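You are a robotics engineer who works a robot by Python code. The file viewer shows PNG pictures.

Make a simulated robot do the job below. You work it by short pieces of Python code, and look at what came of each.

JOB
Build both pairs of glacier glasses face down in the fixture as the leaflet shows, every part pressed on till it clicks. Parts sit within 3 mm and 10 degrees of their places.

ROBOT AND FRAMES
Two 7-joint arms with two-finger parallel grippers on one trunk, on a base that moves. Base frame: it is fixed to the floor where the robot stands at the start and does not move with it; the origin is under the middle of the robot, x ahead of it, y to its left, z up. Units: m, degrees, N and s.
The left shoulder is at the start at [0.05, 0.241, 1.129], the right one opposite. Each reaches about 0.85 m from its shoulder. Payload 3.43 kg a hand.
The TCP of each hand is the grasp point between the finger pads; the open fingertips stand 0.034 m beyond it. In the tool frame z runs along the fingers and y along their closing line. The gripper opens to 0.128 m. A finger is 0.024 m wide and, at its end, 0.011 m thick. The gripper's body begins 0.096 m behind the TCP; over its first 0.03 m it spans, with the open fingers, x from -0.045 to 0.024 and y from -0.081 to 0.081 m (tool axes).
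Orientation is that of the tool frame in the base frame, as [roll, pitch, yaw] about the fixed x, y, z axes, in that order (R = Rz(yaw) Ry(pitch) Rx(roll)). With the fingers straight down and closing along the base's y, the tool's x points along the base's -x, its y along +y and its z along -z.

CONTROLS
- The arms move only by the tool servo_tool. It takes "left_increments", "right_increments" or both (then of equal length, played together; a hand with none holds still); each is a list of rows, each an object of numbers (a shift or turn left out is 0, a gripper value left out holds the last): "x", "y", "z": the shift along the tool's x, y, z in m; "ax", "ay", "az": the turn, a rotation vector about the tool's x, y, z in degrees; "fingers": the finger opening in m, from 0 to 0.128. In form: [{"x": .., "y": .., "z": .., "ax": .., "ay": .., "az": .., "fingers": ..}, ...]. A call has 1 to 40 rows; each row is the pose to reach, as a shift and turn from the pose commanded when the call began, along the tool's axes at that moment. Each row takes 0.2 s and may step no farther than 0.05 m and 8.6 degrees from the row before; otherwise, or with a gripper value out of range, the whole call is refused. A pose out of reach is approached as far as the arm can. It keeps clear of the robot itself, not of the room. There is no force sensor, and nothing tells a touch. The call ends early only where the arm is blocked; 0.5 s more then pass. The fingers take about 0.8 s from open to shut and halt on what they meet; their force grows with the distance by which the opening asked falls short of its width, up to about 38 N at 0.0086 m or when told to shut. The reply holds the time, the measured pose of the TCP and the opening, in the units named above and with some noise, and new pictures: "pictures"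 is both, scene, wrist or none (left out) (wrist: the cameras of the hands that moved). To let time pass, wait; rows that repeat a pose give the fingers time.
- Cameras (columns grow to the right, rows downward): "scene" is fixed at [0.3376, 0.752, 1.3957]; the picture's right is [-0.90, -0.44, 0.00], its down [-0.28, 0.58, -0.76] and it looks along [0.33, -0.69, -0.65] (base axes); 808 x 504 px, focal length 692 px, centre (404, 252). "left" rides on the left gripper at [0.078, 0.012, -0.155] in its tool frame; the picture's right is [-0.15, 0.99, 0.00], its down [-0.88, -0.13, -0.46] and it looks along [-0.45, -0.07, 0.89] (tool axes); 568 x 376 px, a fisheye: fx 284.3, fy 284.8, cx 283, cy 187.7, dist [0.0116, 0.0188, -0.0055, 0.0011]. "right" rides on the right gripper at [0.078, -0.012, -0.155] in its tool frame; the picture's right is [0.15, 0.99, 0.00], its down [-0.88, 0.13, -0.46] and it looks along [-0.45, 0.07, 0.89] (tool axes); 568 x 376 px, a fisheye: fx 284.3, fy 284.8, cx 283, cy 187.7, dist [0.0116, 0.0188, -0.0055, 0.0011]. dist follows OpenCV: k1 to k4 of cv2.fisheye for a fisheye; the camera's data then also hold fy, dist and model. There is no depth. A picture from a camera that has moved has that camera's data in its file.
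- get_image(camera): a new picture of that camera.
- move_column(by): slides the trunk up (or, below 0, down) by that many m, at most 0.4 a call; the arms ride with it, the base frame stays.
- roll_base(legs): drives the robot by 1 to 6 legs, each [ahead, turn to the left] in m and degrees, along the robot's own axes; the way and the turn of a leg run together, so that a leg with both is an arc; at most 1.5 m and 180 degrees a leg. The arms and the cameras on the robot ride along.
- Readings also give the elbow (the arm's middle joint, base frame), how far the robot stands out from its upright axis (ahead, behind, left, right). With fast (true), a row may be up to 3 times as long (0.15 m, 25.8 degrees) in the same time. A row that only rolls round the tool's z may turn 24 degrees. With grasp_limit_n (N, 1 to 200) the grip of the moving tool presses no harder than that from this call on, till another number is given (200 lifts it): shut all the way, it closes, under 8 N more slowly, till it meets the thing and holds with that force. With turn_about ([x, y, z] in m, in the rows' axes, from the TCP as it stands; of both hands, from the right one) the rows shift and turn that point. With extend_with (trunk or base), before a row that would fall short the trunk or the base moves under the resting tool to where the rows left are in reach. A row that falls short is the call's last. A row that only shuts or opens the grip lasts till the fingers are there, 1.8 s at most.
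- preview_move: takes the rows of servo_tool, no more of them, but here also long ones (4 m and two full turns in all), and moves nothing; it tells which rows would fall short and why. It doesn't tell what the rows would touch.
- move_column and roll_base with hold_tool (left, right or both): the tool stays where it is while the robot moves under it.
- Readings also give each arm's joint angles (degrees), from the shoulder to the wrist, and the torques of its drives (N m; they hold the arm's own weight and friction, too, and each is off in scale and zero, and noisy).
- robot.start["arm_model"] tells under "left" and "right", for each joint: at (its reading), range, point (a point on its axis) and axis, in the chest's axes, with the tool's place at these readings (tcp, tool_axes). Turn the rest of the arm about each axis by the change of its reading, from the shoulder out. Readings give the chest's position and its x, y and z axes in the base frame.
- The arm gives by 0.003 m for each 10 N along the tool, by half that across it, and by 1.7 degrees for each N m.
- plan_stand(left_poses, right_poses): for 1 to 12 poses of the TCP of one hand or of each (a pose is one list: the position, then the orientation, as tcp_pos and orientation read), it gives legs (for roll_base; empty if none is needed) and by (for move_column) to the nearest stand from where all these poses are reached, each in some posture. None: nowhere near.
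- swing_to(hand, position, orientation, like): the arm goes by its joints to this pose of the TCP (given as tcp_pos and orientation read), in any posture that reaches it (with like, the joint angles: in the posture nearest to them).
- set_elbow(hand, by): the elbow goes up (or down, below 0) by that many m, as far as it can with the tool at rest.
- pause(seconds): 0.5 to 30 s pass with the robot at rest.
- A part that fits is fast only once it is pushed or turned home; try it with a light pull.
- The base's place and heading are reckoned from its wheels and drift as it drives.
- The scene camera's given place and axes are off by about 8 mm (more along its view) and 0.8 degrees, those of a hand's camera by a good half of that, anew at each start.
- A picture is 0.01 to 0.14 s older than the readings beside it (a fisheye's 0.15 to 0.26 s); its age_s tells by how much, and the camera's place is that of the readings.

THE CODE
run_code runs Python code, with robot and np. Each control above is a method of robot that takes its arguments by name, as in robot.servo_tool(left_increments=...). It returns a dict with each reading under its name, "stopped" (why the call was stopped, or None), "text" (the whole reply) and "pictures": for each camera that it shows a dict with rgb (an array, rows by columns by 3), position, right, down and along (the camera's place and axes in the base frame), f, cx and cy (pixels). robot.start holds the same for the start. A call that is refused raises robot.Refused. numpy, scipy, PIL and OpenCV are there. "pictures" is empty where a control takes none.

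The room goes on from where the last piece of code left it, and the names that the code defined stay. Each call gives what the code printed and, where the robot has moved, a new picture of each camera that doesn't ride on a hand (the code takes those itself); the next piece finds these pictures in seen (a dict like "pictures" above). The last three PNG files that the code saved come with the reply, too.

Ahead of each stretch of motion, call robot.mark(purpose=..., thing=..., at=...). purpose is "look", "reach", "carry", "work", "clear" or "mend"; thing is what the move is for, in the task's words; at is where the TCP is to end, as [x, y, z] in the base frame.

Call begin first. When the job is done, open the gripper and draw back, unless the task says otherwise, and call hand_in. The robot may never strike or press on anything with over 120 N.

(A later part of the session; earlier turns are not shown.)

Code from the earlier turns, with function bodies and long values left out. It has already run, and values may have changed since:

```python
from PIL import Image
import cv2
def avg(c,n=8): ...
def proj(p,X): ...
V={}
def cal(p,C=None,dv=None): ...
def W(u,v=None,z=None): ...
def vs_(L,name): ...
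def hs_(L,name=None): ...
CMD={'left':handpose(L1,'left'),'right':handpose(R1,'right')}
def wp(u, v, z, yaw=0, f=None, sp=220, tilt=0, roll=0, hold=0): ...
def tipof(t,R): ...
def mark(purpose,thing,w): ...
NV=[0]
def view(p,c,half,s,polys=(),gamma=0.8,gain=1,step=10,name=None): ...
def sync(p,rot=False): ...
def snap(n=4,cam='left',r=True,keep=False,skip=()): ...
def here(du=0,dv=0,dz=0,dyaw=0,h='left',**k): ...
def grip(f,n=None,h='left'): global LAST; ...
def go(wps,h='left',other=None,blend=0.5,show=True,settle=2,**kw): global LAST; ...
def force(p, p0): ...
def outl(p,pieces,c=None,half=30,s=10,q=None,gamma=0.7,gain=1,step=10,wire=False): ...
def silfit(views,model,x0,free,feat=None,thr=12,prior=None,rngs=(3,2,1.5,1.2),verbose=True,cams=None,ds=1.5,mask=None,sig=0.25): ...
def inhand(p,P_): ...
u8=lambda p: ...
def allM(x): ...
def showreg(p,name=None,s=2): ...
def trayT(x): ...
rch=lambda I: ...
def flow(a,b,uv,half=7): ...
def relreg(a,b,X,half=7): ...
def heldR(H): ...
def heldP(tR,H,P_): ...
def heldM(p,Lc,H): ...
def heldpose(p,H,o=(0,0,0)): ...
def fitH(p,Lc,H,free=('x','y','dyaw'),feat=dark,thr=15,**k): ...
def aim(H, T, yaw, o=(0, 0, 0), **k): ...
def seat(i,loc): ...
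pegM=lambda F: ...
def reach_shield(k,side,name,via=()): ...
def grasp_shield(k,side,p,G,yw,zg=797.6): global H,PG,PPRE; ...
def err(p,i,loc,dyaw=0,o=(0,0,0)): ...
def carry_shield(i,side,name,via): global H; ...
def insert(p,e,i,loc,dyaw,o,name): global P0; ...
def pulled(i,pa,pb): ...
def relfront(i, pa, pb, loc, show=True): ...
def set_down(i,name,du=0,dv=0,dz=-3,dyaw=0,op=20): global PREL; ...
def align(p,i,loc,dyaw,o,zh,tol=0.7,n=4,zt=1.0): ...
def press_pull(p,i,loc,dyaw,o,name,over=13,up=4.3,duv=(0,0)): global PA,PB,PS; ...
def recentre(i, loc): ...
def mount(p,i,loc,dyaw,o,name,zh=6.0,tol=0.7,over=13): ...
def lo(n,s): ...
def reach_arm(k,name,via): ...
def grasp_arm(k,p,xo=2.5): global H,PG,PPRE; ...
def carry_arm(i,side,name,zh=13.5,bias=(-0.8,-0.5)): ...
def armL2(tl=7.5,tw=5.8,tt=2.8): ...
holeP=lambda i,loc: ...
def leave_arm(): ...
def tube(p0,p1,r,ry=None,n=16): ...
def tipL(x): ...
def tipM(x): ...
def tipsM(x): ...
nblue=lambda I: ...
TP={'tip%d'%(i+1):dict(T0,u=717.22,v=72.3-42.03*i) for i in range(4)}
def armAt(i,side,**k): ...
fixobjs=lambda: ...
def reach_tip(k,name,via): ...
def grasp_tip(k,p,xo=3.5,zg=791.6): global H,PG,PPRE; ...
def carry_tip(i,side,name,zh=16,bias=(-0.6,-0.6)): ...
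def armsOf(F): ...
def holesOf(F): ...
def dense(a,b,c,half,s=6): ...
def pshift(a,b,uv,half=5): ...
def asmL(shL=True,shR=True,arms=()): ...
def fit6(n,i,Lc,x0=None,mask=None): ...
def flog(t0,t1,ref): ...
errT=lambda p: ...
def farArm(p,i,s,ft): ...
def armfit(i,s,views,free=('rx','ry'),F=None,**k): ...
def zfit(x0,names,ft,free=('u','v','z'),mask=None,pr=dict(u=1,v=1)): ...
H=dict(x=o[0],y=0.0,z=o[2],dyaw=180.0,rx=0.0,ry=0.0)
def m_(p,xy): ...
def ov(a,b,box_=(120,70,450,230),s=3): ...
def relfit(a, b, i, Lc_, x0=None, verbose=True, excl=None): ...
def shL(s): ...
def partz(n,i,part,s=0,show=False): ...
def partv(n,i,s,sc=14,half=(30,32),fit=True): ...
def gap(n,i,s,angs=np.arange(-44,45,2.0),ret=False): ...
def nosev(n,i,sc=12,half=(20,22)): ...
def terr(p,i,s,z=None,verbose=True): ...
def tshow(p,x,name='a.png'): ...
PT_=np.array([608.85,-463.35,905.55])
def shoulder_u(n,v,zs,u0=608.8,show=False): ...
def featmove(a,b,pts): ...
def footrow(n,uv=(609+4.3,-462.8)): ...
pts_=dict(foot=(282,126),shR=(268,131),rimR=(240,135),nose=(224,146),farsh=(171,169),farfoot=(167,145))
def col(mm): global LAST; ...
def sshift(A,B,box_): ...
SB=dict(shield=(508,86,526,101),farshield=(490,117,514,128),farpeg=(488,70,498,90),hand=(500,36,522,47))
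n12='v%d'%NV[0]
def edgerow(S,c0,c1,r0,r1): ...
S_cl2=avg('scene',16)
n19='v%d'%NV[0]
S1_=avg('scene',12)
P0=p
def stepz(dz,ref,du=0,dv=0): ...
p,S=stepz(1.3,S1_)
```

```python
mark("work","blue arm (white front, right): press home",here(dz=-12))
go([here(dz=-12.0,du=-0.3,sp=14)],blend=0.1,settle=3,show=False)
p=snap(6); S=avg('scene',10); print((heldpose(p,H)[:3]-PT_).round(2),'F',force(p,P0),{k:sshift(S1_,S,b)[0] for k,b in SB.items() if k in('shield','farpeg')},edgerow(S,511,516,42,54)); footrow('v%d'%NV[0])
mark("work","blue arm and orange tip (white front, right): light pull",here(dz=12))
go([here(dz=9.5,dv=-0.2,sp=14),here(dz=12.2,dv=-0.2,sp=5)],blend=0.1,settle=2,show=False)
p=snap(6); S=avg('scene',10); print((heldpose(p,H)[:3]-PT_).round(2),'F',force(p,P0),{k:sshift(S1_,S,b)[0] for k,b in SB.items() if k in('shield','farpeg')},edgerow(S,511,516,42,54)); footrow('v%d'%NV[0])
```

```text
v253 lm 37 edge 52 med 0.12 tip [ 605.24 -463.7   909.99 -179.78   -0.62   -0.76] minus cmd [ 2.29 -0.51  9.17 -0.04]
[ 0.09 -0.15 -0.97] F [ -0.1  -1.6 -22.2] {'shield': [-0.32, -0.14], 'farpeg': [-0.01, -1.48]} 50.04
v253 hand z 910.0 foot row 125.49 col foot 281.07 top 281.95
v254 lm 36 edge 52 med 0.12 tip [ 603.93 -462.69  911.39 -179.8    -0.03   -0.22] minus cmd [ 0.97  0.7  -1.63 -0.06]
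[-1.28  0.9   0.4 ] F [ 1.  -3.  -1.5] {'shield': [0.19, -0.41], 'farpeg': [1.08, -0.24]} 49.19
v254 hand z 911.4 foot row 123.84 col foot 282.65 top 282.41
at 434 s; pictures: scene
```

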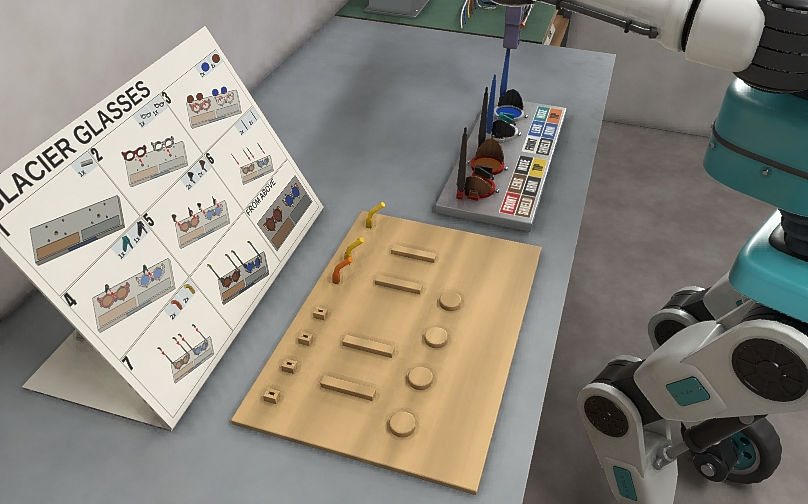

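```python
n20='v%d'%NV[0]; S_h=avg('scene',24)
relfit('v252',n20,2,asmL(arms=(1,))); relfit(n19,n20,2,asmL(arms=(1,)))
print({k:sshift(S1_,S_h,b) for k,b in dict(SB,lens=(496,104,524,119),nose=(496,111,514,122),farmid=(484,95,495,125)).items()})
print({k:pshift('v252',n20,uv,4)[0] for k,uv in pts_.items()})
hs_([cv2.resize(u8(q)[30:135,480:535],None,fx=9,fy=9,interpolation=cv2.INTER_CUBIC) for q in(S1_,S_h)],'a.png')
vs_([view(q_,(215,150),(95,45),8,gamma=0.9) for q_ in (V['v252'],V[n20])],'b.png')
```

```text
v252 v254 hand [-1.02 -0.38 -0.05] rot [ 0.06  0.01 -0.  ] | front duv [ 0.28 -0.41] yaw -0.03 rx -0.24 ry -0.94 lift L,mid,R [np.float64(0.5), np.float64(0.75), np.float64(1.0)] n 363 at 589.0 -396.8 1.8
v247 v254 hand [-0.27 -0.19 -1.49] rot [ 0.03 -0.   -0.03] | front duv [ 0.16 -0.1 ] yaw 0.10 rx -0.15 ry -0.87 lift L,mid,R [np.float64(0.12), np.float64(0.28), np.float64(0.44)] n 382 at 587.9 -396.9 0.6
{'shield': ([0.19, -0.41], 0.02), 'farshield': ([0.35, -0.12], 0.21), 'farpeg': ([1.08, -0.24], 0.12), 'hand': ([0.29, 0.16], 0.15), 'lens': ([0.12, -0.31], 0.16), 'nose': ([0.1, -0.34], 0.17), 'farmid': ([0.46, -0.22], 0.36)}
{'foot': [-0.23, -1.58], 'shR': [-0.28, -0.72], 'rimR': [-0.69, 0.05], 'nose': [-0.52, -0.57], 'farsh': [-0.52, -0.63], 'farfoot': [-0.79, -0.61]}
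at 434 s; pictures: a.png, b.png
```

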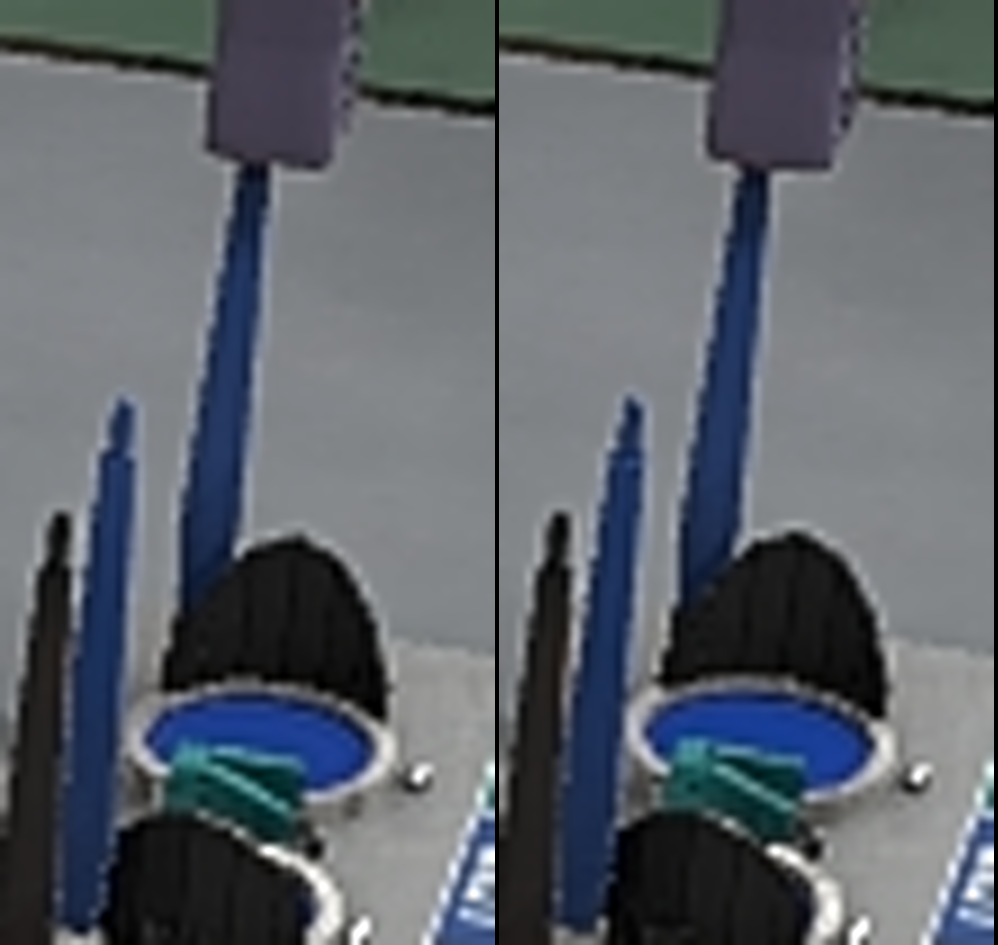

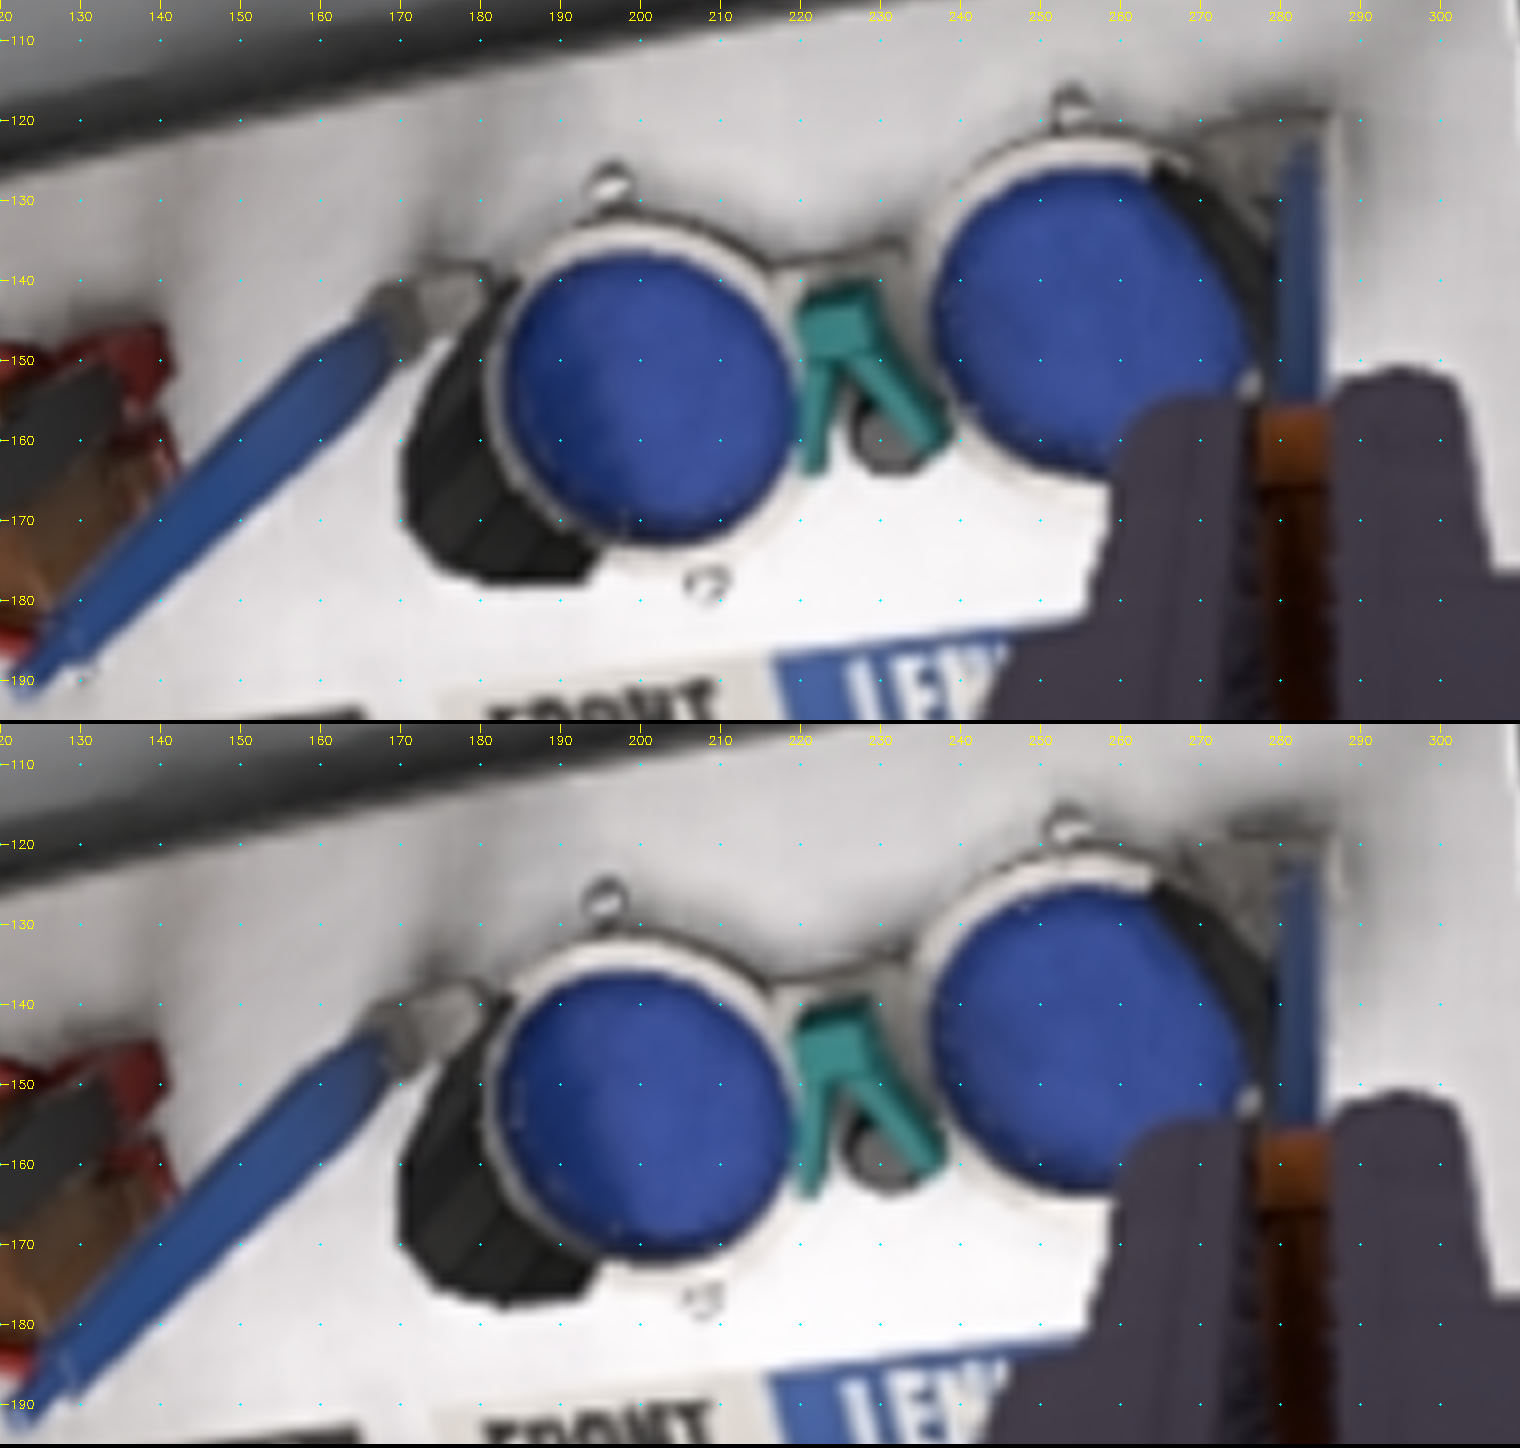

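```python
mark("work","orange tip (white front, right): set the front back down",here(dz=-1.7))
p,S=stepz(-1.7,S1_,du=0.2); footrow('v%d'%NV[0]); relfit('v252','v%d'%NV[0],2,asmL(arms=(1,)))
```

```text
v255 lm 37 edge 53 med 0.11 tip [ 603.59 -461.93  911.57 -179.78   -0.09   -0.32] minus cmd [ 0.43  1.45  0.25 -0.05]
   -> [-1.62  1.65  0.58] F [ 0.8 -0.3 -3.4] {'shield': [0.02, 0.01], 'farpeg': [-0.11, -0.47]} edge 49.43
v255 hand z 911.6 foot row 123.60 col foot 282.69 top 282.65
v252 v255 hand [-1.36  0.37  0.13] rot [ 0.07 -0.05 -0.1 ] | front duv [ 0.21 -0.04] yaw -0.08 rx -0.01 ry 0.06 lift L,mid,R [np.float64(0.72), np.float64(0.73), np.float64(0.75)] n 363 at 589.0 -396.8 1.8
at 435 s; pictures: scene
```

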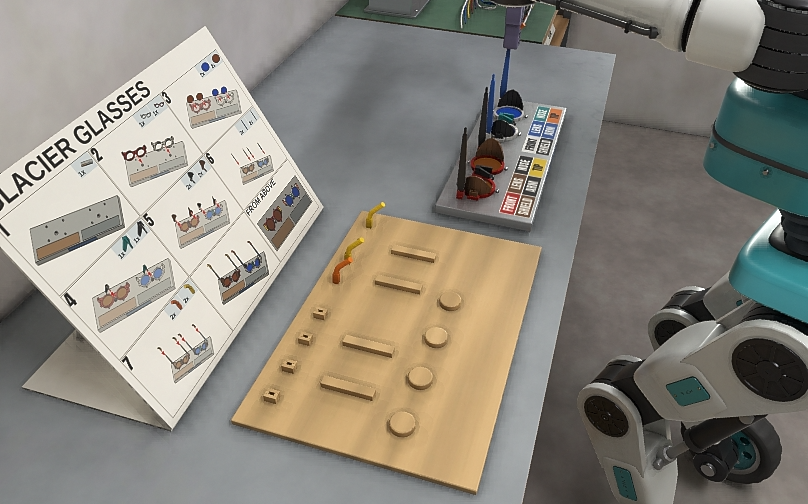

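```python
mark("clear","orange tip (white front, right)",here())
grip(18,200); p=snap(12); n21='v%d'%NV[0]; S_rel=avg('scene',16)
print({k:sshift(S1_,S_rel,b) for k,b in SB.items() if k!='hand'}); footrow(n21); relfit('v255',n21,2,asmL(arms=(1,)))
print({k:pshift('v255',n21,uv,3) for k,uv in dict(base=(282,157),neck=(282,166),end=(284,219),foot=(283,124)).items()})
hs_([view(V[n],(283,170),(25,60),8,gamma=0.6,step=10) for n in('v222','v255',n21)],'a.png')
hs_([cv2.resize(u8(q)[10:135,480:545],None,fx=8,fy=8,interpolation=cv2.INTER_CUBIC) for q in(S1_,S_rel)],'b.png')
```

```text
t 436.0 w 0.0184 
v256 lm 35 edge 54 med 0.11 tip [ 604.16 -461.25  910.48 -179.81   -0.09   -0.28] minus cmd [ 1.    2.14 -0.84 -0.07]
{'shield': ([0.07, 0.06], 0.01), 'farshield': ([0.02, 0.03], 0.15), 'farpeg': ([0.04, -0.04], 0.05)}
v256 hand z 910.5 foot row 124.49 col foot 283.54 top 282.73
v255 v256 hand [ 0.57  0.68 -1.09] rot [-0.02 -0.    0.04] | front duv [-0.38  0.4 ] yaw -0.08 rx 0.10 ry -0.03 lift L,mid,R [np.float64(-0.78), np.float64(-0.9), np.float64(-1.01)] n 395 at 587.7 -396.5 0.3
{'base': ([0.34, 2.86], 0.54), 'neck': ([1.54, 2.55], 0.46), 'end': ([0.47, 3.01], 0.24), 'foot': ([0.14, 0.92], 0.33)}
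at 436 s; pictures: scene, a.png, b.png
```

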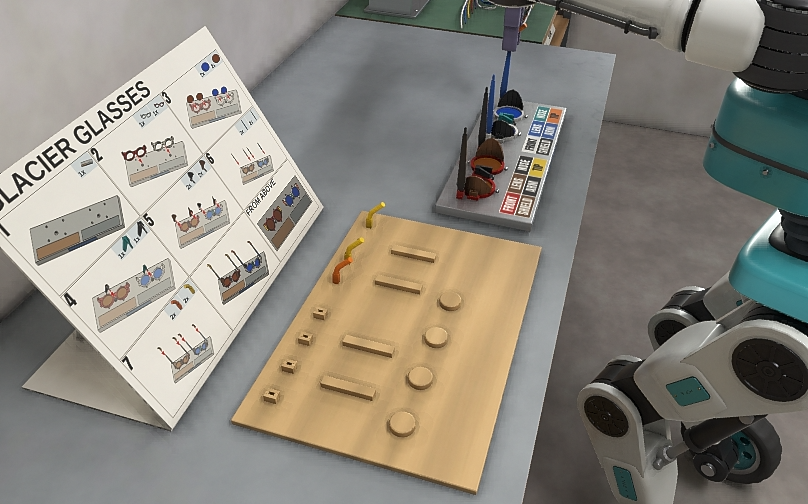

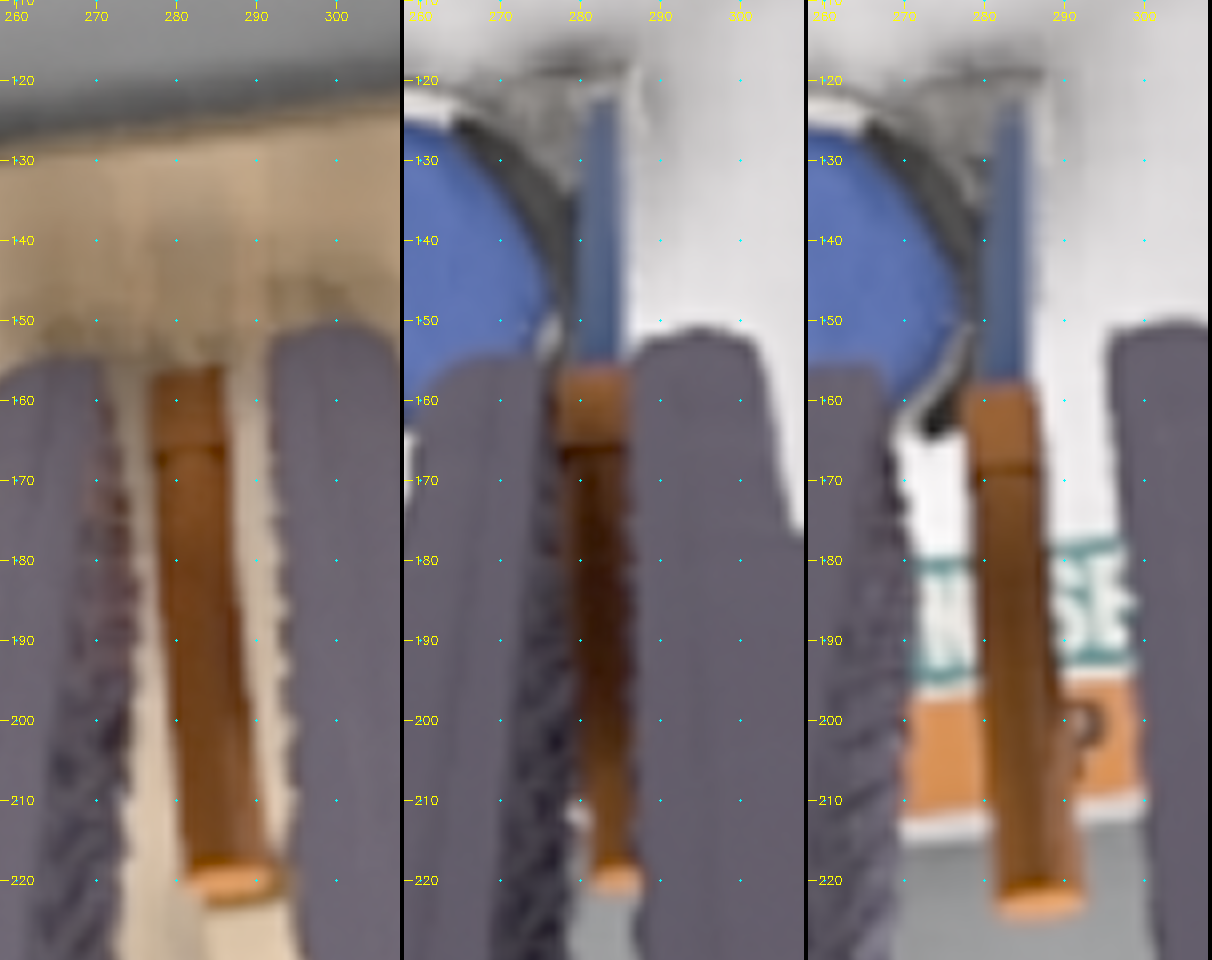

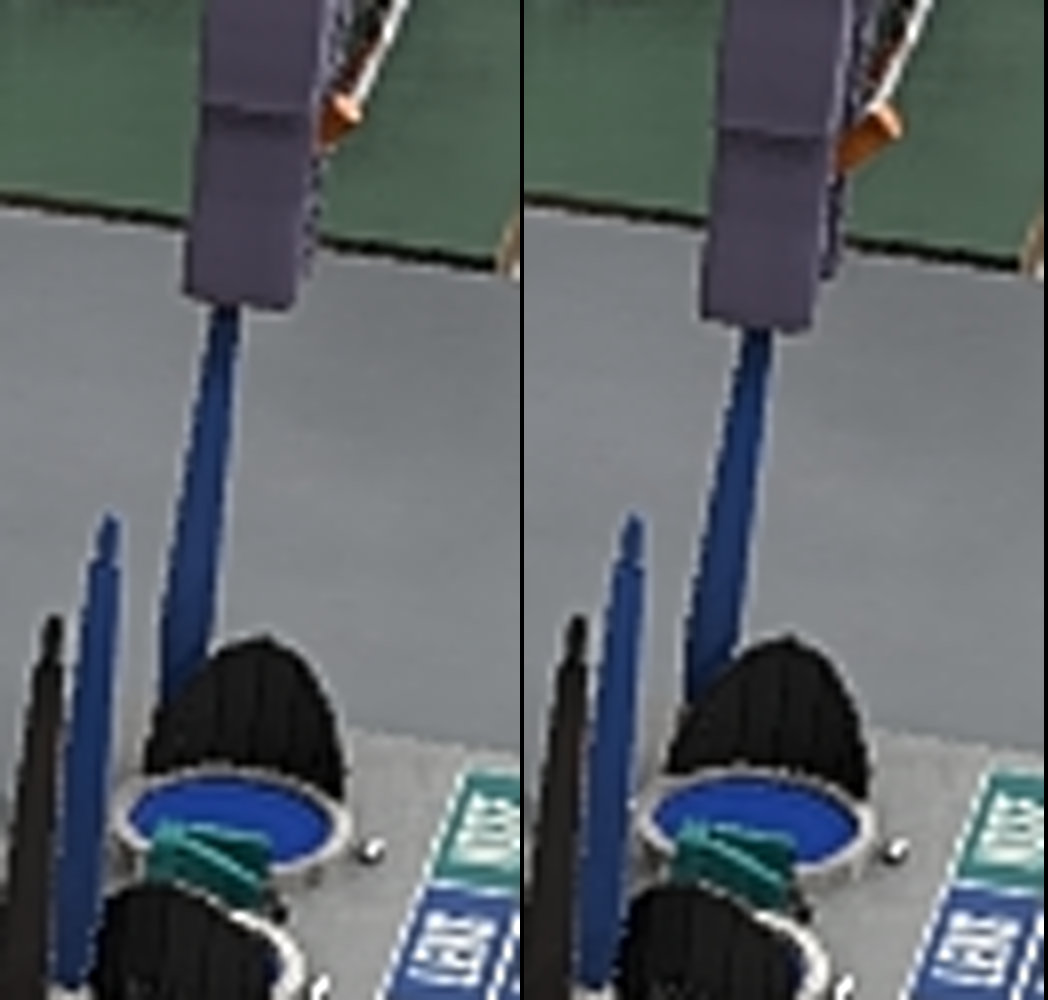

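```python
def footuv(n,z=810.7,v0=-462.8):
    I=V[n]['rgb'].astype(float); b=(I[...,2]-I[...,0])[112:160,278:290]; pr=b.max(1); lv=np.median(pr[16:24]); k=np.argmax(pr>lv/2); row=112+k-1+(lv/2-pr[k-1])/(pr[k]-pr[k-1])
    q=cal(V[n]); a=proj(q,W(609+4.3,v0,z)); d=proj(q,W(610+4.3,v0,z))-a; u=609.1+(row-a[1]-1.68)/d[1]
    w=np.clip(b[126-112:131-112],0,None).mean(0); c=(w*np.arange(278,290)).sum()/w.sum(); zz=np.arange(z,z+60,1.); pp_=proj(q,W(np.c_[np.full(len(zz),u+5),np.full(len(zz),v0),zz])); j=np.argmin(np.abs(pp_[:,1]-128))
    dv=proj(q,W(u+5,v0+1,zz[j]))-pp_[j]; return round(u,2),round(v0+(c-pp_[j,0])/dv[0],2),round(zz[j])
for n,z in [('v224',810.7),('v226',810.7),('v227',810.7),('v230',810.4),('v232',811.5),('v235',810.4),('v236',810.7),('v237',812.7),('v240',810.4),('v241',810.4),('v242',810.5),('v243',810.7),('v244',812.3),('v247',813),('v248',811.7),('v249',810.5),('v250',810.4),('v251',810.7),('v252',811.6),('v253',810.4),('v254',811.7),('v255',811.7),('v256',812.1)]:
    f_=footuv(n,z); t_=heldpose(V[n],H); print(n,'foot',f_,'top',t_[:3].round(2),'top-foot',(t_[:2]-f_[:2]).round(2))
x0=dict(TP['tip3'],u=606.6,v=-461.6,z=906.4,yaw=0.3,ry=-1.4,rx=0)
org=lambda I:255*(I[...,0]-I[...,2])/(I[...,0]+I[...,2]+10)
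xt=silfit([p],tipM,x0,['u','v','yaw'],feat=org,thr=15,rngs=(2,1.5,1.2),ds=1)
x1=silfit([V['v222']],tipM,dict(TP['tip3'],rx=0,ry=0),['u','v','yaw'],feat=org,thr=15,rngs=(2,1.5,1.2),ds=1)
print(inhand(p,W(xt['u'],xt['v'],xt['z'])).round(2))
Image.fromarray(outl(p,tipM(xt),c=(285,185),half=(25,50),s=9,gamma=0.6)).save('a.png')
```

```text
v224 foot (np.float64(609.1), np.float64(-463.85), 849) top [ 608.62 -462.64  920.23] top-foot [-0.48  1.21]
v226 foot (np.float64(609.14), np.float64(-463.7), 844) top [ 608.86 -463.11  915.48] top-foot [-0.28  0.59]
v227 foot (np.float64(609.08), np.float64(-463.28), 841) top [ 608.76 -461.7   911.94] top-foot [-0.32  1.58]
v230 foot (np.float64(608.87), np.float64(-463.8), 829) top [ 608.92 -463.56  904.54] top-foot [0.05 0.24]
v232 foot (np.float64(609.61), np.float64(-464.02), 834) top [ 609.46 -462.52  906.31] top-foot [-0.15  1.5 ]
v235 foot (np.float64(608.34), np.float64(-464.66), 829) top [ 608.28 -464.7   904.53] top-foot [-0.06 -0.04]
v236 foot (np.float64(608.2), np.float64(-463.99), 834) top [ 607.79 -462.    905.17] top-foot [-0.41  1.99]
v237 foot (np.float64(607.85), np.float64(-462.78), 836) top [ 607.62 -461.98  907.14] top-foot [-0.23  0.8 ]
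v240 foot (np.float64(608.64), np.float64(-463.48), 833) top [ 607.95 -463.08  905.2 ] top-foot [-0.69  0.4 ]
v241 foot (np.float64(608.74), np.float64(-463.32), 829) top [ 608.34 -463.89  904.42] top-foot [-0.4  -0.57]
v242 foot (np.float64(608.58), np.float64(-462.99), 832) top [ 608.32 -462.04  904.15] top-foot [-0.26  0.95]
v243 foot (np.float64(608.32), np.float64(-462.67), 833) top [ 608.35 -461.86  904.82] top-foot [0.03 0.81]
v244 foot (np.float64(608.25), np.float64(-462.6), 834) top [ 608.27 -461.88  906.57] top-foot [0.02 0.72]
v247 foot (np.float64(608.94), np.float64(-462.8), 838) top [ 608.09 -462.26  907.43] top-foot [-0.85  0.54]
v248 foot (np.float64(609.05), np.float64(-462.85), 837) top [ 608.07 -462.17  906.15] top-foot [-0.98  0.68]
v249 foot (np.float64(609.02), np.float64(-462.94), 836) top [ 607.67 -462.25  904.76] top-foot [-1.35  0.69]
v250 foot (np.float64(609.05), np.float64(-463.05), 836) top [ 607.83 -461.46  904.64] top-foot [-1.22  1.59]
v251 foot (np.float64(608.85), np.float64(-462.6), 834) top [ 608.73 -461.24  905.32] top-foot [-0.12  1.36]
v252 foot (np.float64(609.11), np.float64(-462.51), 835) top [ 608.83 -462.07  906.  ] top-foot [-0.28  0.44]
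v253 foot (np.float64(609.9), np.float64(-463.01), 831) top [ 609.19 -463.5   904.58] top-foot [-0.71 -0.49]
v254 foot (np.float64(609.06), np.float64(-463.01), 838) top [ 607.82 -462.45  905.95] top-foot [-1.24  0.56]
v255 foot (np.float64(608.98), np.float64(-462.45), 840) top [ 607.48 -461.7   906.13] top-foot [-1.5   0.75]
v256 foot (np.float64(608.86), np.float64(-462.42), 836) top [ 608.05 -461.01  905.04] top-foot [-0.81  1.41]
u=607.23(0.14) v=-460.47(0.07) yaw=2.58(0.34) n [109] med 0.23
u=716.77(0.13) v=-11.30(0.07) yaw=2.81(0.40) n [82] med 0.23
[ 3.07 -0.79  4.08]
at 436 s; pictures: a.png
```

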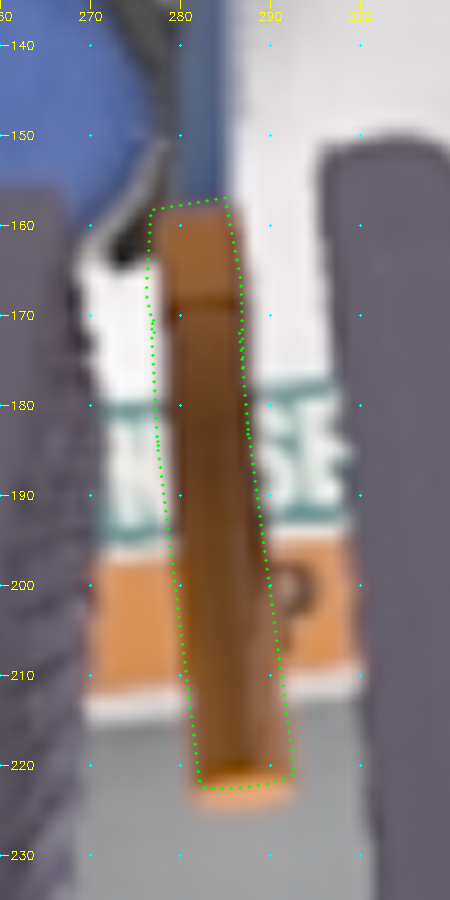

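```python
mark("mend","blue arm (white front, right): grip its tip and set it upright",here(du=3))
grip(0,30); PG=p=snap(8); nG='v%d'%NV[0]
sh={k:pshift('v255',nG,uv,3)[0] for k,uv in dict(neck=(282,166),end=(284,219)).items()}; print(sh, footuv(nG,812.1))
H=dict(x=3.89-(sh['neck'][1]-0.77)/1.33,y=-0.25,z=4.05,dyaw=180.0,rx=0.0,ry=0.0); print(H,heldpose(p,H).round(2))
sync(p); c=tipof(*CMD['left']); print(c.round(2))
go([wp(c[0]+2.6,c[1]-0.9,c[2]+0.0,c[3],tilt=1.7,sp=8)],blend=0.15,settle=2)
p=snap(8); n_='v%d'%NV[0]; f_=footuv(n_,812.1); t_=heldpose(p,H); print('foot',f_,'top',t_.round(2),'top-foot',(t_[:2]-f_[:2]-[0,0.65]).round(2))
S=avg('scene',10); print({k:sshift(S_rel,S,b)[0] for k,b in SB.items() if k in('shield','farpeg')})
```

```text
t 437.2 w 0.006 
v257 lm 37 edge 54 med 0.11 tip [ 604.21 -461.33  910.54 -179.8    -0.11   -0.28] minus cmd [ 1.05  2.06 -0.78 -0.06]
{'neck': [0.14, -2.07], 'end': [-0.89, 6.45]} (np.float64(608.88), np.float64(-462.76), 836)
{'x': 6.025338345864661, 'y': -0.25, 'z': 4.05, 'dyaw': 180.0, 'rx': 0.0, 'ry': 0.0} [ 610.24 -461.08  906.5     0.2    -0.28   -0.11]
[ 604.21 -461.33  910.54 -179.74   -0.     -0.  ]
t 438.5 rows 6 cmd [ 606.8 -462.2  910.5 -179.7] read [ 604.6 -462.   912.  -179.7] w 0.006 q [90, 7, -81, 66, 88, -98, -96] chest 1.1354
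v258 lm 36 edge 52 med 0.13 tip [ 607.02 -462.89  910.39 -179.77    1.52   -0.15] minus cmd [ 0.21 -0.66 -0.15 -0.03]
foot (np.float64(608.42), np.float64(-462.99), 831) top [ 612.93 -462.63  906.18    0.23   -0.15    1.52] top-foot [ 4.51 -0.29]
{'shield': [0.04, -0.13], 'farpeg': [-0.0, -0.05]}
at 439 s; pictures: scene
```

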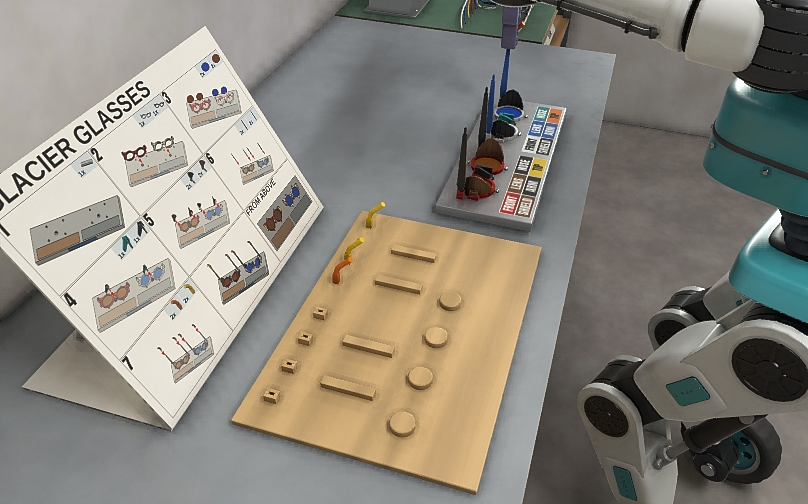

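```python
def tiprows(n):
    I=V[n]['rgb'].astype(float); r=I[:,280:285].mean(1); o=r[:,0]-r[:,2]
    k=150+np.argmax(o[150:165]>0.5*(o[148]+o[162])); lv=0.5*(o[148]+o[162]); base=k-1+(lv-o[k-1])/(o[k]-o[k-1])
    e=I[210:230,283:286,0].mean(1); e=np.clip(e-0.5*(e.max()+np.median(e[:5])),0,None); end=210+(e*np.arange(20)).sum()/e.sum()
    return round(base,2),round(end,2)
for n in('v224','v255','v256','v257','v258'): print(n,tiprows(n))
hs_([view(V[n],(283,170),(20,60),8,gamma=0.6,step=10) for n in('v255','v256','v257','v258')],'a.png')
```

```text
v224 (np.float64(155.56), np.float64(220.4))
v255 (np.float64(155.55), np.float64(220.43))
v256 (np.float64(158.15), np.float64(223.59))
v257 (np.float64(160.15), np.float64(226.56))
v258 (np.float64(160.18), np.float64(226.65))
at 439 s; pictures: a.png
```

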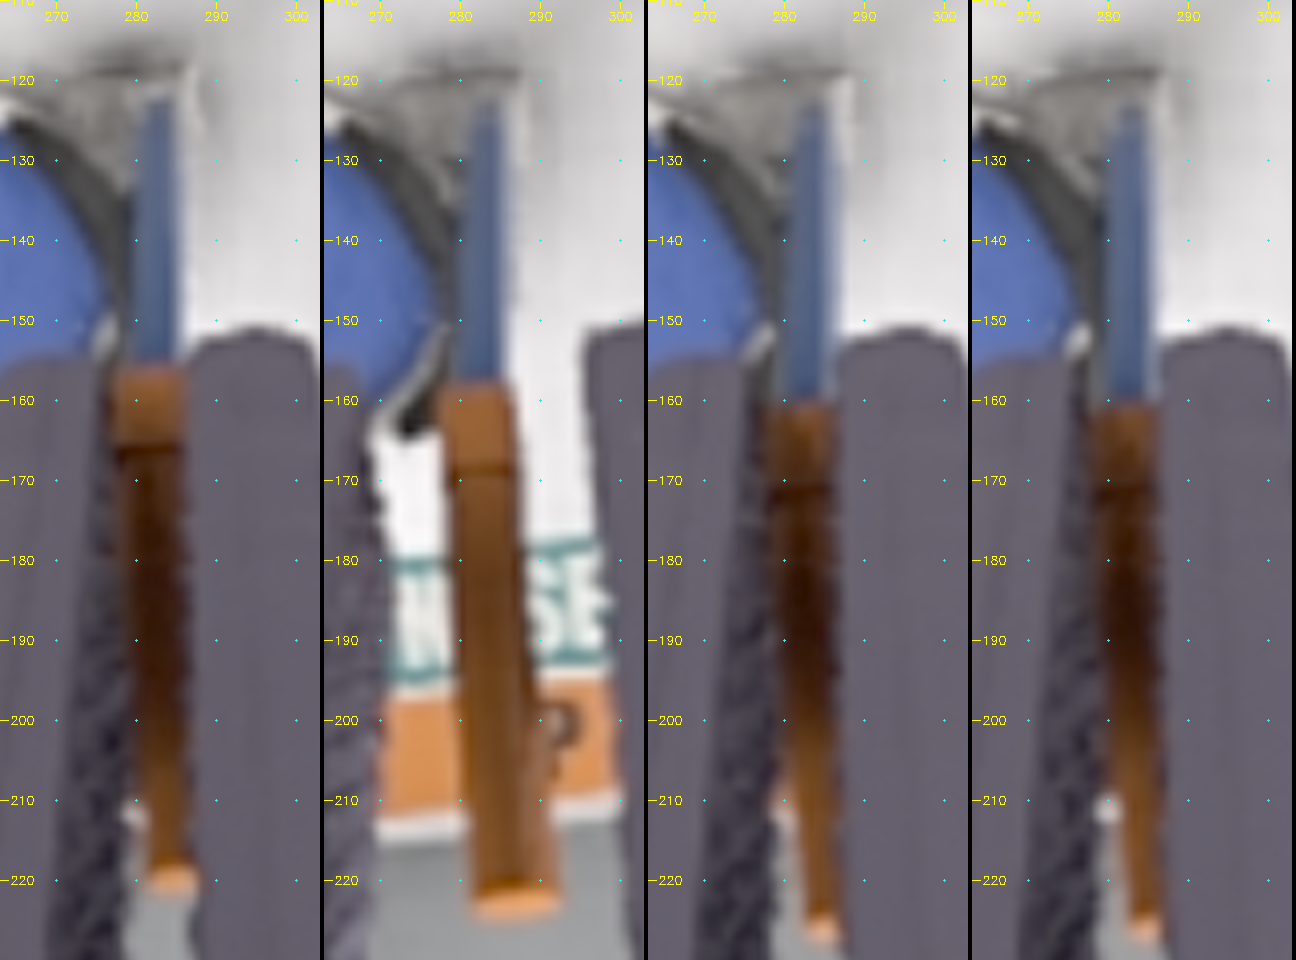

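```python
H=dict(x=1.01,y=-0.25,z=4.05,dyaw=180.0,rx=0.0,ry=0.0)
def stat(p,z=811,ref=None):
    n_=[k for k in V if V[k] is p][0]; f_=footuv(n_,z); t_=heldpose(p,H); S=avg('scene',10)
    print('   foot',np.round(f_[:2],2),'top',t_[:3].round(2),'top-foot',(t_[:2]-f_[:2]-[0,0.65]).round(2),'F',force(p,P0),{k:sshift(ref or S_rel,S,b)[0] for k,b in SB.items() if k in('shield','farpeg')}); return S
c=tipof(*CMD['left'])
go([wp(c[0]+1.3,c[1]-0.3,c[2],c[3],tilt=2.65,sp=6)],blend=0.15,settle=2)
P0=p=snap(8); S=stat(p,812.1)
```

```text
t 439.6 rows 5 cmd [ 608.1 -462.5  910.5 -179.7] read [ 605.6 -463.4  911.3 -179.7] w 0.006 q [90, 7, -81, 64, 88, -99, -97] chest 1.1354
v259 lm 37 edge 49 med 0.13 tip [ 608.13 -463.34  910.21 -179.78    2.63    0.13] minus cmd [ 0.02 -0.81 -0.32 -0.04]
   foot [ 608.39 -463.52] top [ 608.95 -463.08  906.12] top-foot [ 0.56 -0.21] F [0. 0. 0.] {'shield': [0.16, -0.13], 'farpeg': [-0.06, -0.28]}
at 440 s; pictures: scene
```

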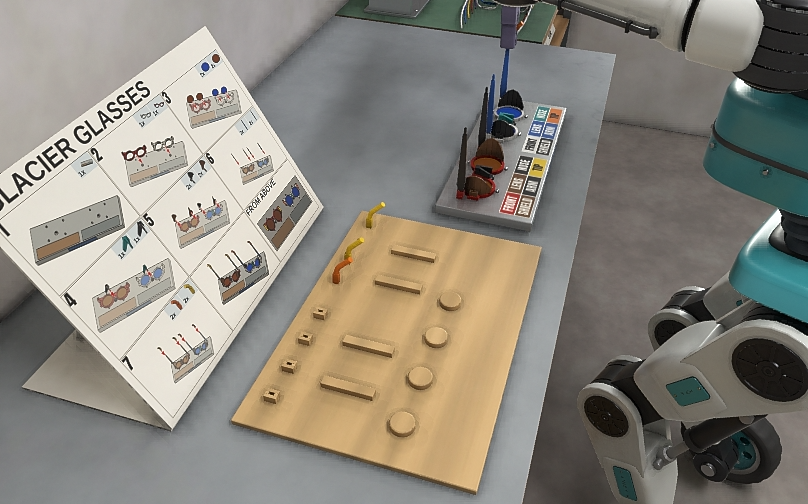

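```python
mark("work","blue arm (white front, right): press home",here(dz=-9.5))
go([here(dz=-2.0,dv=-0.5,sp=8),here(dz=-9.8,dv=-0.6,sp=14)],blend=0.1,settle=3,show=False)
p=snap(8); S=stat(p,810.4); print(tiprows('v%d'%NV[0]))
```

```text
v260 lm 37 edge 47 med 0.11 tip [ 608.97 -465.1   909.19 -179.8     2.36   -0.5 ] minus cmd [ 0.86 -1.97  8.45 -0.06]
   foot [ 608.72 -464.21] top [ 609.81 -464.88  905.1 ] top-foot [ 1.09 -1.32] F [ -0.8   1.2 -16.9] {'shield': [0.11, -0.46], 'farpeg': [-0.4, -2.07]}
(np.float64(160.19), np.float64(226.85))
at 441 s; pictures: scene
```

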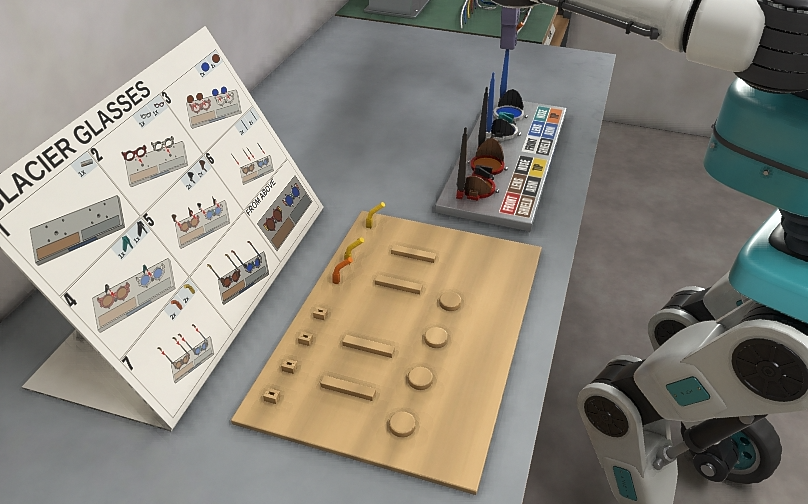

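```python
mark("work","blue arm and orange tip (white front, right): light pull",here(dz=11.6))
go([here(dz=8.0,dv=-1.6,du=-0.2,sp=14),here(dz=11.6,dv=-1.6,du=-0.3,sp=6)],blend=0.1,settle=2,show=False)
p=snap(8); S=stat(p,811.7); nP='v%d'%NV[0]; relfit('v259',nP,2,asmL(arms=(1,)))
print({k:sshift(S_rel,S,b) for k,b in dict(SB,lens=(496,104,524,119),nose=(496,111,514,122)).items() if k!='hand'})
```

```text
v261 lm 39 edge 52 med 0.09 tip [ 607.86 -465.06  912.5  -179.77    2.58    0.06] minus cmd [ 0.06 -0.33  0.17 -0.03]
   foot [ 608.18 -465.77] top [ 608.69 -464.8   908.41] top-foot [0.51 0.32] F [ 1.  -2.9 -1.5] {'shield': [0.33, -0.72], 'farpeg': [-0.29, -0.8]}
v259 v261 hand [-0.27 -1.72  2.29] rot [ 0.01 -0.05 -0.07] | front duv [ 0.6  -2.27] yaw -0.32 rx -0.19 ry -0.07 lift L,mid,R [np.float64(-0.09), np.float64(0.12), np.float64(0.32)] n 388 at 587.7 -397.3 0.3
{'shield': ([0.33, -0.72], 0.03), 'farshield': ([0.07, -0.61], 0.25), 'farpeg': ([-0.29, -0.8], 0.11), 'lens': ([0.2, -0.66], 0.17), 'nose': ([0.08, -0.73], 0.25)}
at 443 s; pictures: scene
```

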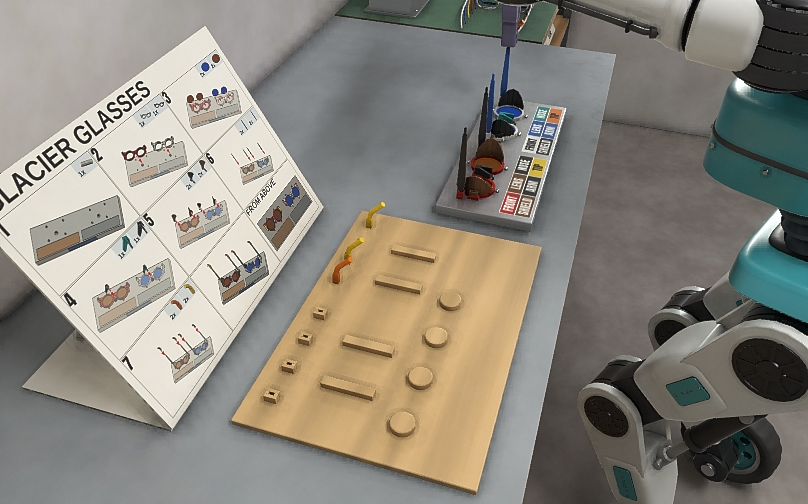

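```python
mark("mend","white front: slide back to the middle of its pins",here(dv=2))
go([here(dv=2.0,dz=-0.3,sp=6)],blend=0.1,settle=2,show=False)
P0=p=snap(8); S_ref=stat(p,813.3)
```

```text
v262 lm 37 edge 51 med 0.14 tip [ 607.54 -462.63  912.15 -179.77    2.54   -0.01] minus cmd [-0.27  0.1   0.12 -0.03]
   foot [ 608.34 -464.33] top [ 608.37 -462.38  908.06] top-foot [0.03 1.3 ] F [0. 0. 0.] {'shield': [0.37, -0.4], 'farpeg': [-0.33, -0.6]}
at 444 s; pictures: scene
```

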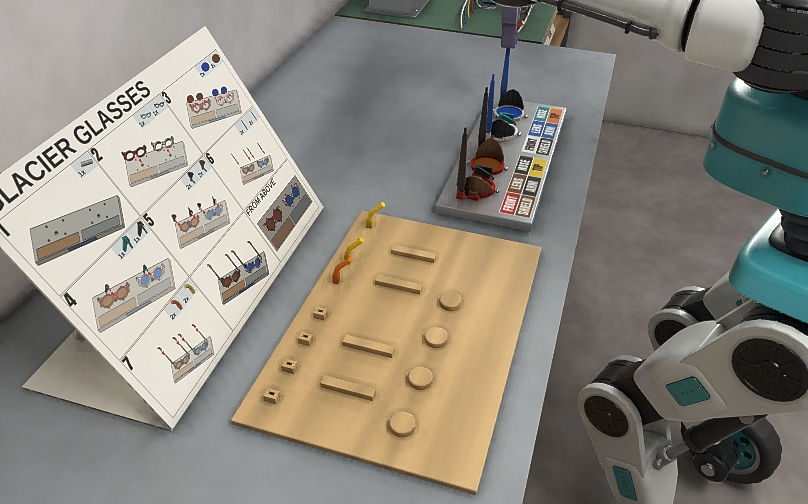

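```python
mark("work","blue arm (white front, right): press home",here(dz=-6.5))
go([here(dv=-1.4,du=0.2,dz=-0.8,sp=6)],blend=0.1,settle=2,show=False)
p=snap(8); S=stat(p,812.5,S_ref)
```

```text
v263 lm 37 edge 50 med 0.11 tip [ 608.02 -463.92  910.89 -179.74    2.63    0.05] minus cmd [ 0.01  0.22 -0.35 -0.  ]
   foot [ 608.82 -464.82] top [ 608.84 -463.66  906.8 ] top-foot [0.02 0.51] F [-1.9  3.   1.2] {'shield': [0.01, 0.0], 'farpeg': [-0.0, 0.0]}
at 445 s; pictures: scene
```

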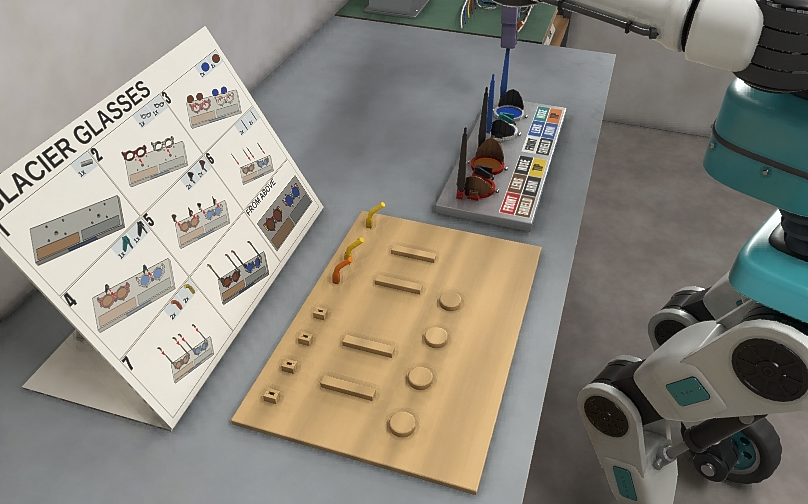

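```python
go([here(dv=-1.0,du=0.2,dz=-1.5,sp=6),here(dv=-1.4,du=0.3,dz=-6.2,sp=10)],blend=0.1,settle=3,show=False)
p=snap(8); S=stat(p,810.4,S_ref)
```

```text
v264 lm 38 edge 49 med 0.12 tip [ 608.22 -467.16  908.63 -179.82    2.54   -0.08] minus cmd [-0.08 -1.63  3.6  -0.08]
   foot [ 608.49 -466.44] top [ 609.05 -466.91  904.54] top-foot [ 0.56 -1.12] F [-1.   0.  -7.2] {'shield': [-0.08, -0.46], 'farpeg': [-0.28, -1.82]}
at 447 s; pictures: scene
```

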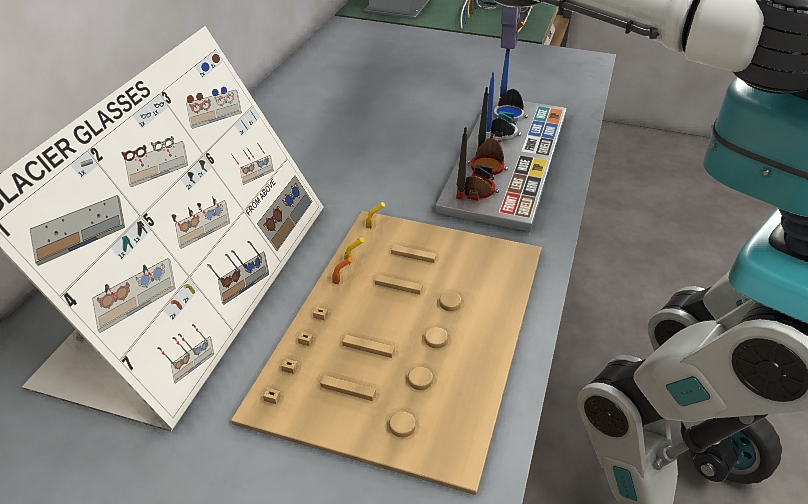

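```python
mark("work","blue arm and orange tip (white front, right): light pull",here(dz=5.2))
go([here(dv=-0.5,dz=4.2,sp=8)],blend=0.1,settle=2,show=False)
p=snap(8); S=stat(p,810.7,S_ref)
```

```text
v265 lm 39 edge 48 med 0.11 tip [ 607.92 -466.18  909.06 -179.77    2.57    0.08] minus cmd [-0.39 -0.15 -0.18 -0.03]
   foot [ 608.85 -465.96] top [ 608.75 -465.92  904.97] top-foot [-0.1  -0.61] F [-0.8  1.5  0.2] {'shield': [-0.06, -0.38], 'farpeg': [-0.25, -0.76]}
at 448 s; pictures: scene
```

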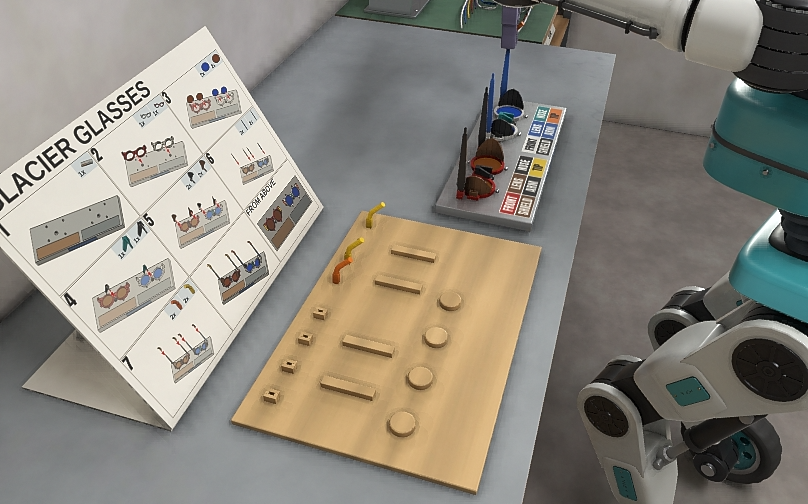

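```python
S_un3=S; nU='v%d'%NV[0]
go([here(dv=0.7,dz=0.8,sp=3)],blend=0.1,settle=2,show=False)
p=snap(8); S=stat(p,811.2,S_ref)
SB2=dict(SB,lens=(496,104,524,119),nose=(496,111,514,122)); SB2.pop('hand')
print({k:sshift(S_ref,S,b)[0] for k,b in SB2.items()}); relfit('v263','v%d'%NV[0],2,asmL(arms=(1,)))
```

```text
v266 lm 38 edge 49 med 0.12 tip [ 608.86 -465.76  909.18 -179.76    2.61    0.05] minus cmd [ 0.55 -0.43 -0.85 -0.02]
   foot [ 608.79 -466.22] top [ 609.68 -465.5   905.09] top-foot [0.89 0.07] F [-0.1 -1.2  0.4] {'shield': [-0.28, -0.44], 'farpeg': [-0.82, -1.16]}
{'shield': [-0.28, -0.44], 'farshield': [-0.32, -0.41], 'farpeg': [-0.82, -1.16], 'lens': [-0.34, -0.48], 'nose': [-0.4, -0.48]}
v263 v266 hand [ 0.84 -1.85 -1.71] rot [-0.02 -0.02 -0.01] | front duv [ 0.92 -1.27] yaw -0.31 rx -0.20 ry 0.08 lift L,mid,R [np.float64(-0.37), np.float64(-0.15), np.float64(0.06)] n 377 at 589.0 -398.4 0.7
at 449 s; pictures: scene
```

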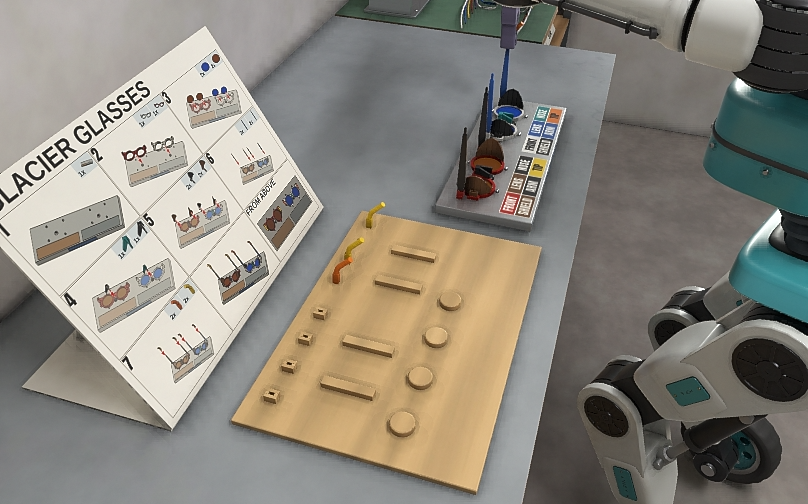

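```python
S_b=S; nB='v%d'%NV[0]
go([here(du=-0.3,dv=0.3,dz=0.6,sp=3)],blend=0.1,settle=2,show=False)
p=snap(8); S=stat(p,811.4,S_ref)
print({k:sshift(S_b,S,b)[0] for k,b in SB2.items()}); relfit(nB,'v%d'%NV[0],2,asmL(arms=(1,)))
```

```text
v267 lm 39 edge 49 med 0.13 tip [ 608.85 -466.18  909.21 -179.75    2.61    0.08] minus cmd [ 0.84 -1.15 -1.43 -0.01]
   foot [ 609.17 -466.21] top [ 609.67 -465.92  905.11] top-foot [ 0.5  -0.36] F [-0.6  0.8  0.9] {'shield': [-0.27, -0.44], 'farpeg': [-0.83, -1.19]}
{'shield': [0.01, -0.0], 'farshield': [-0.0, -0.07], 'farpeg': [-0.0, 0.01], 'lens': [0.02, 0.0], 'nose': [0.05, 0.01]}
v266 v267 hand [-0.01 -0.42  0.02] rot [ 0.01 -0.    0.03] | front duv [ 0.08 -0.2 ] yaw -0.02 rx 0.07 ry 0.03 lift L,mid,R [np.float64(0.28), np.float64(0.2), np.float64(0.13)] n 393 at 589.9 -399.7 0.2
at 450 s; pictures: scene
```

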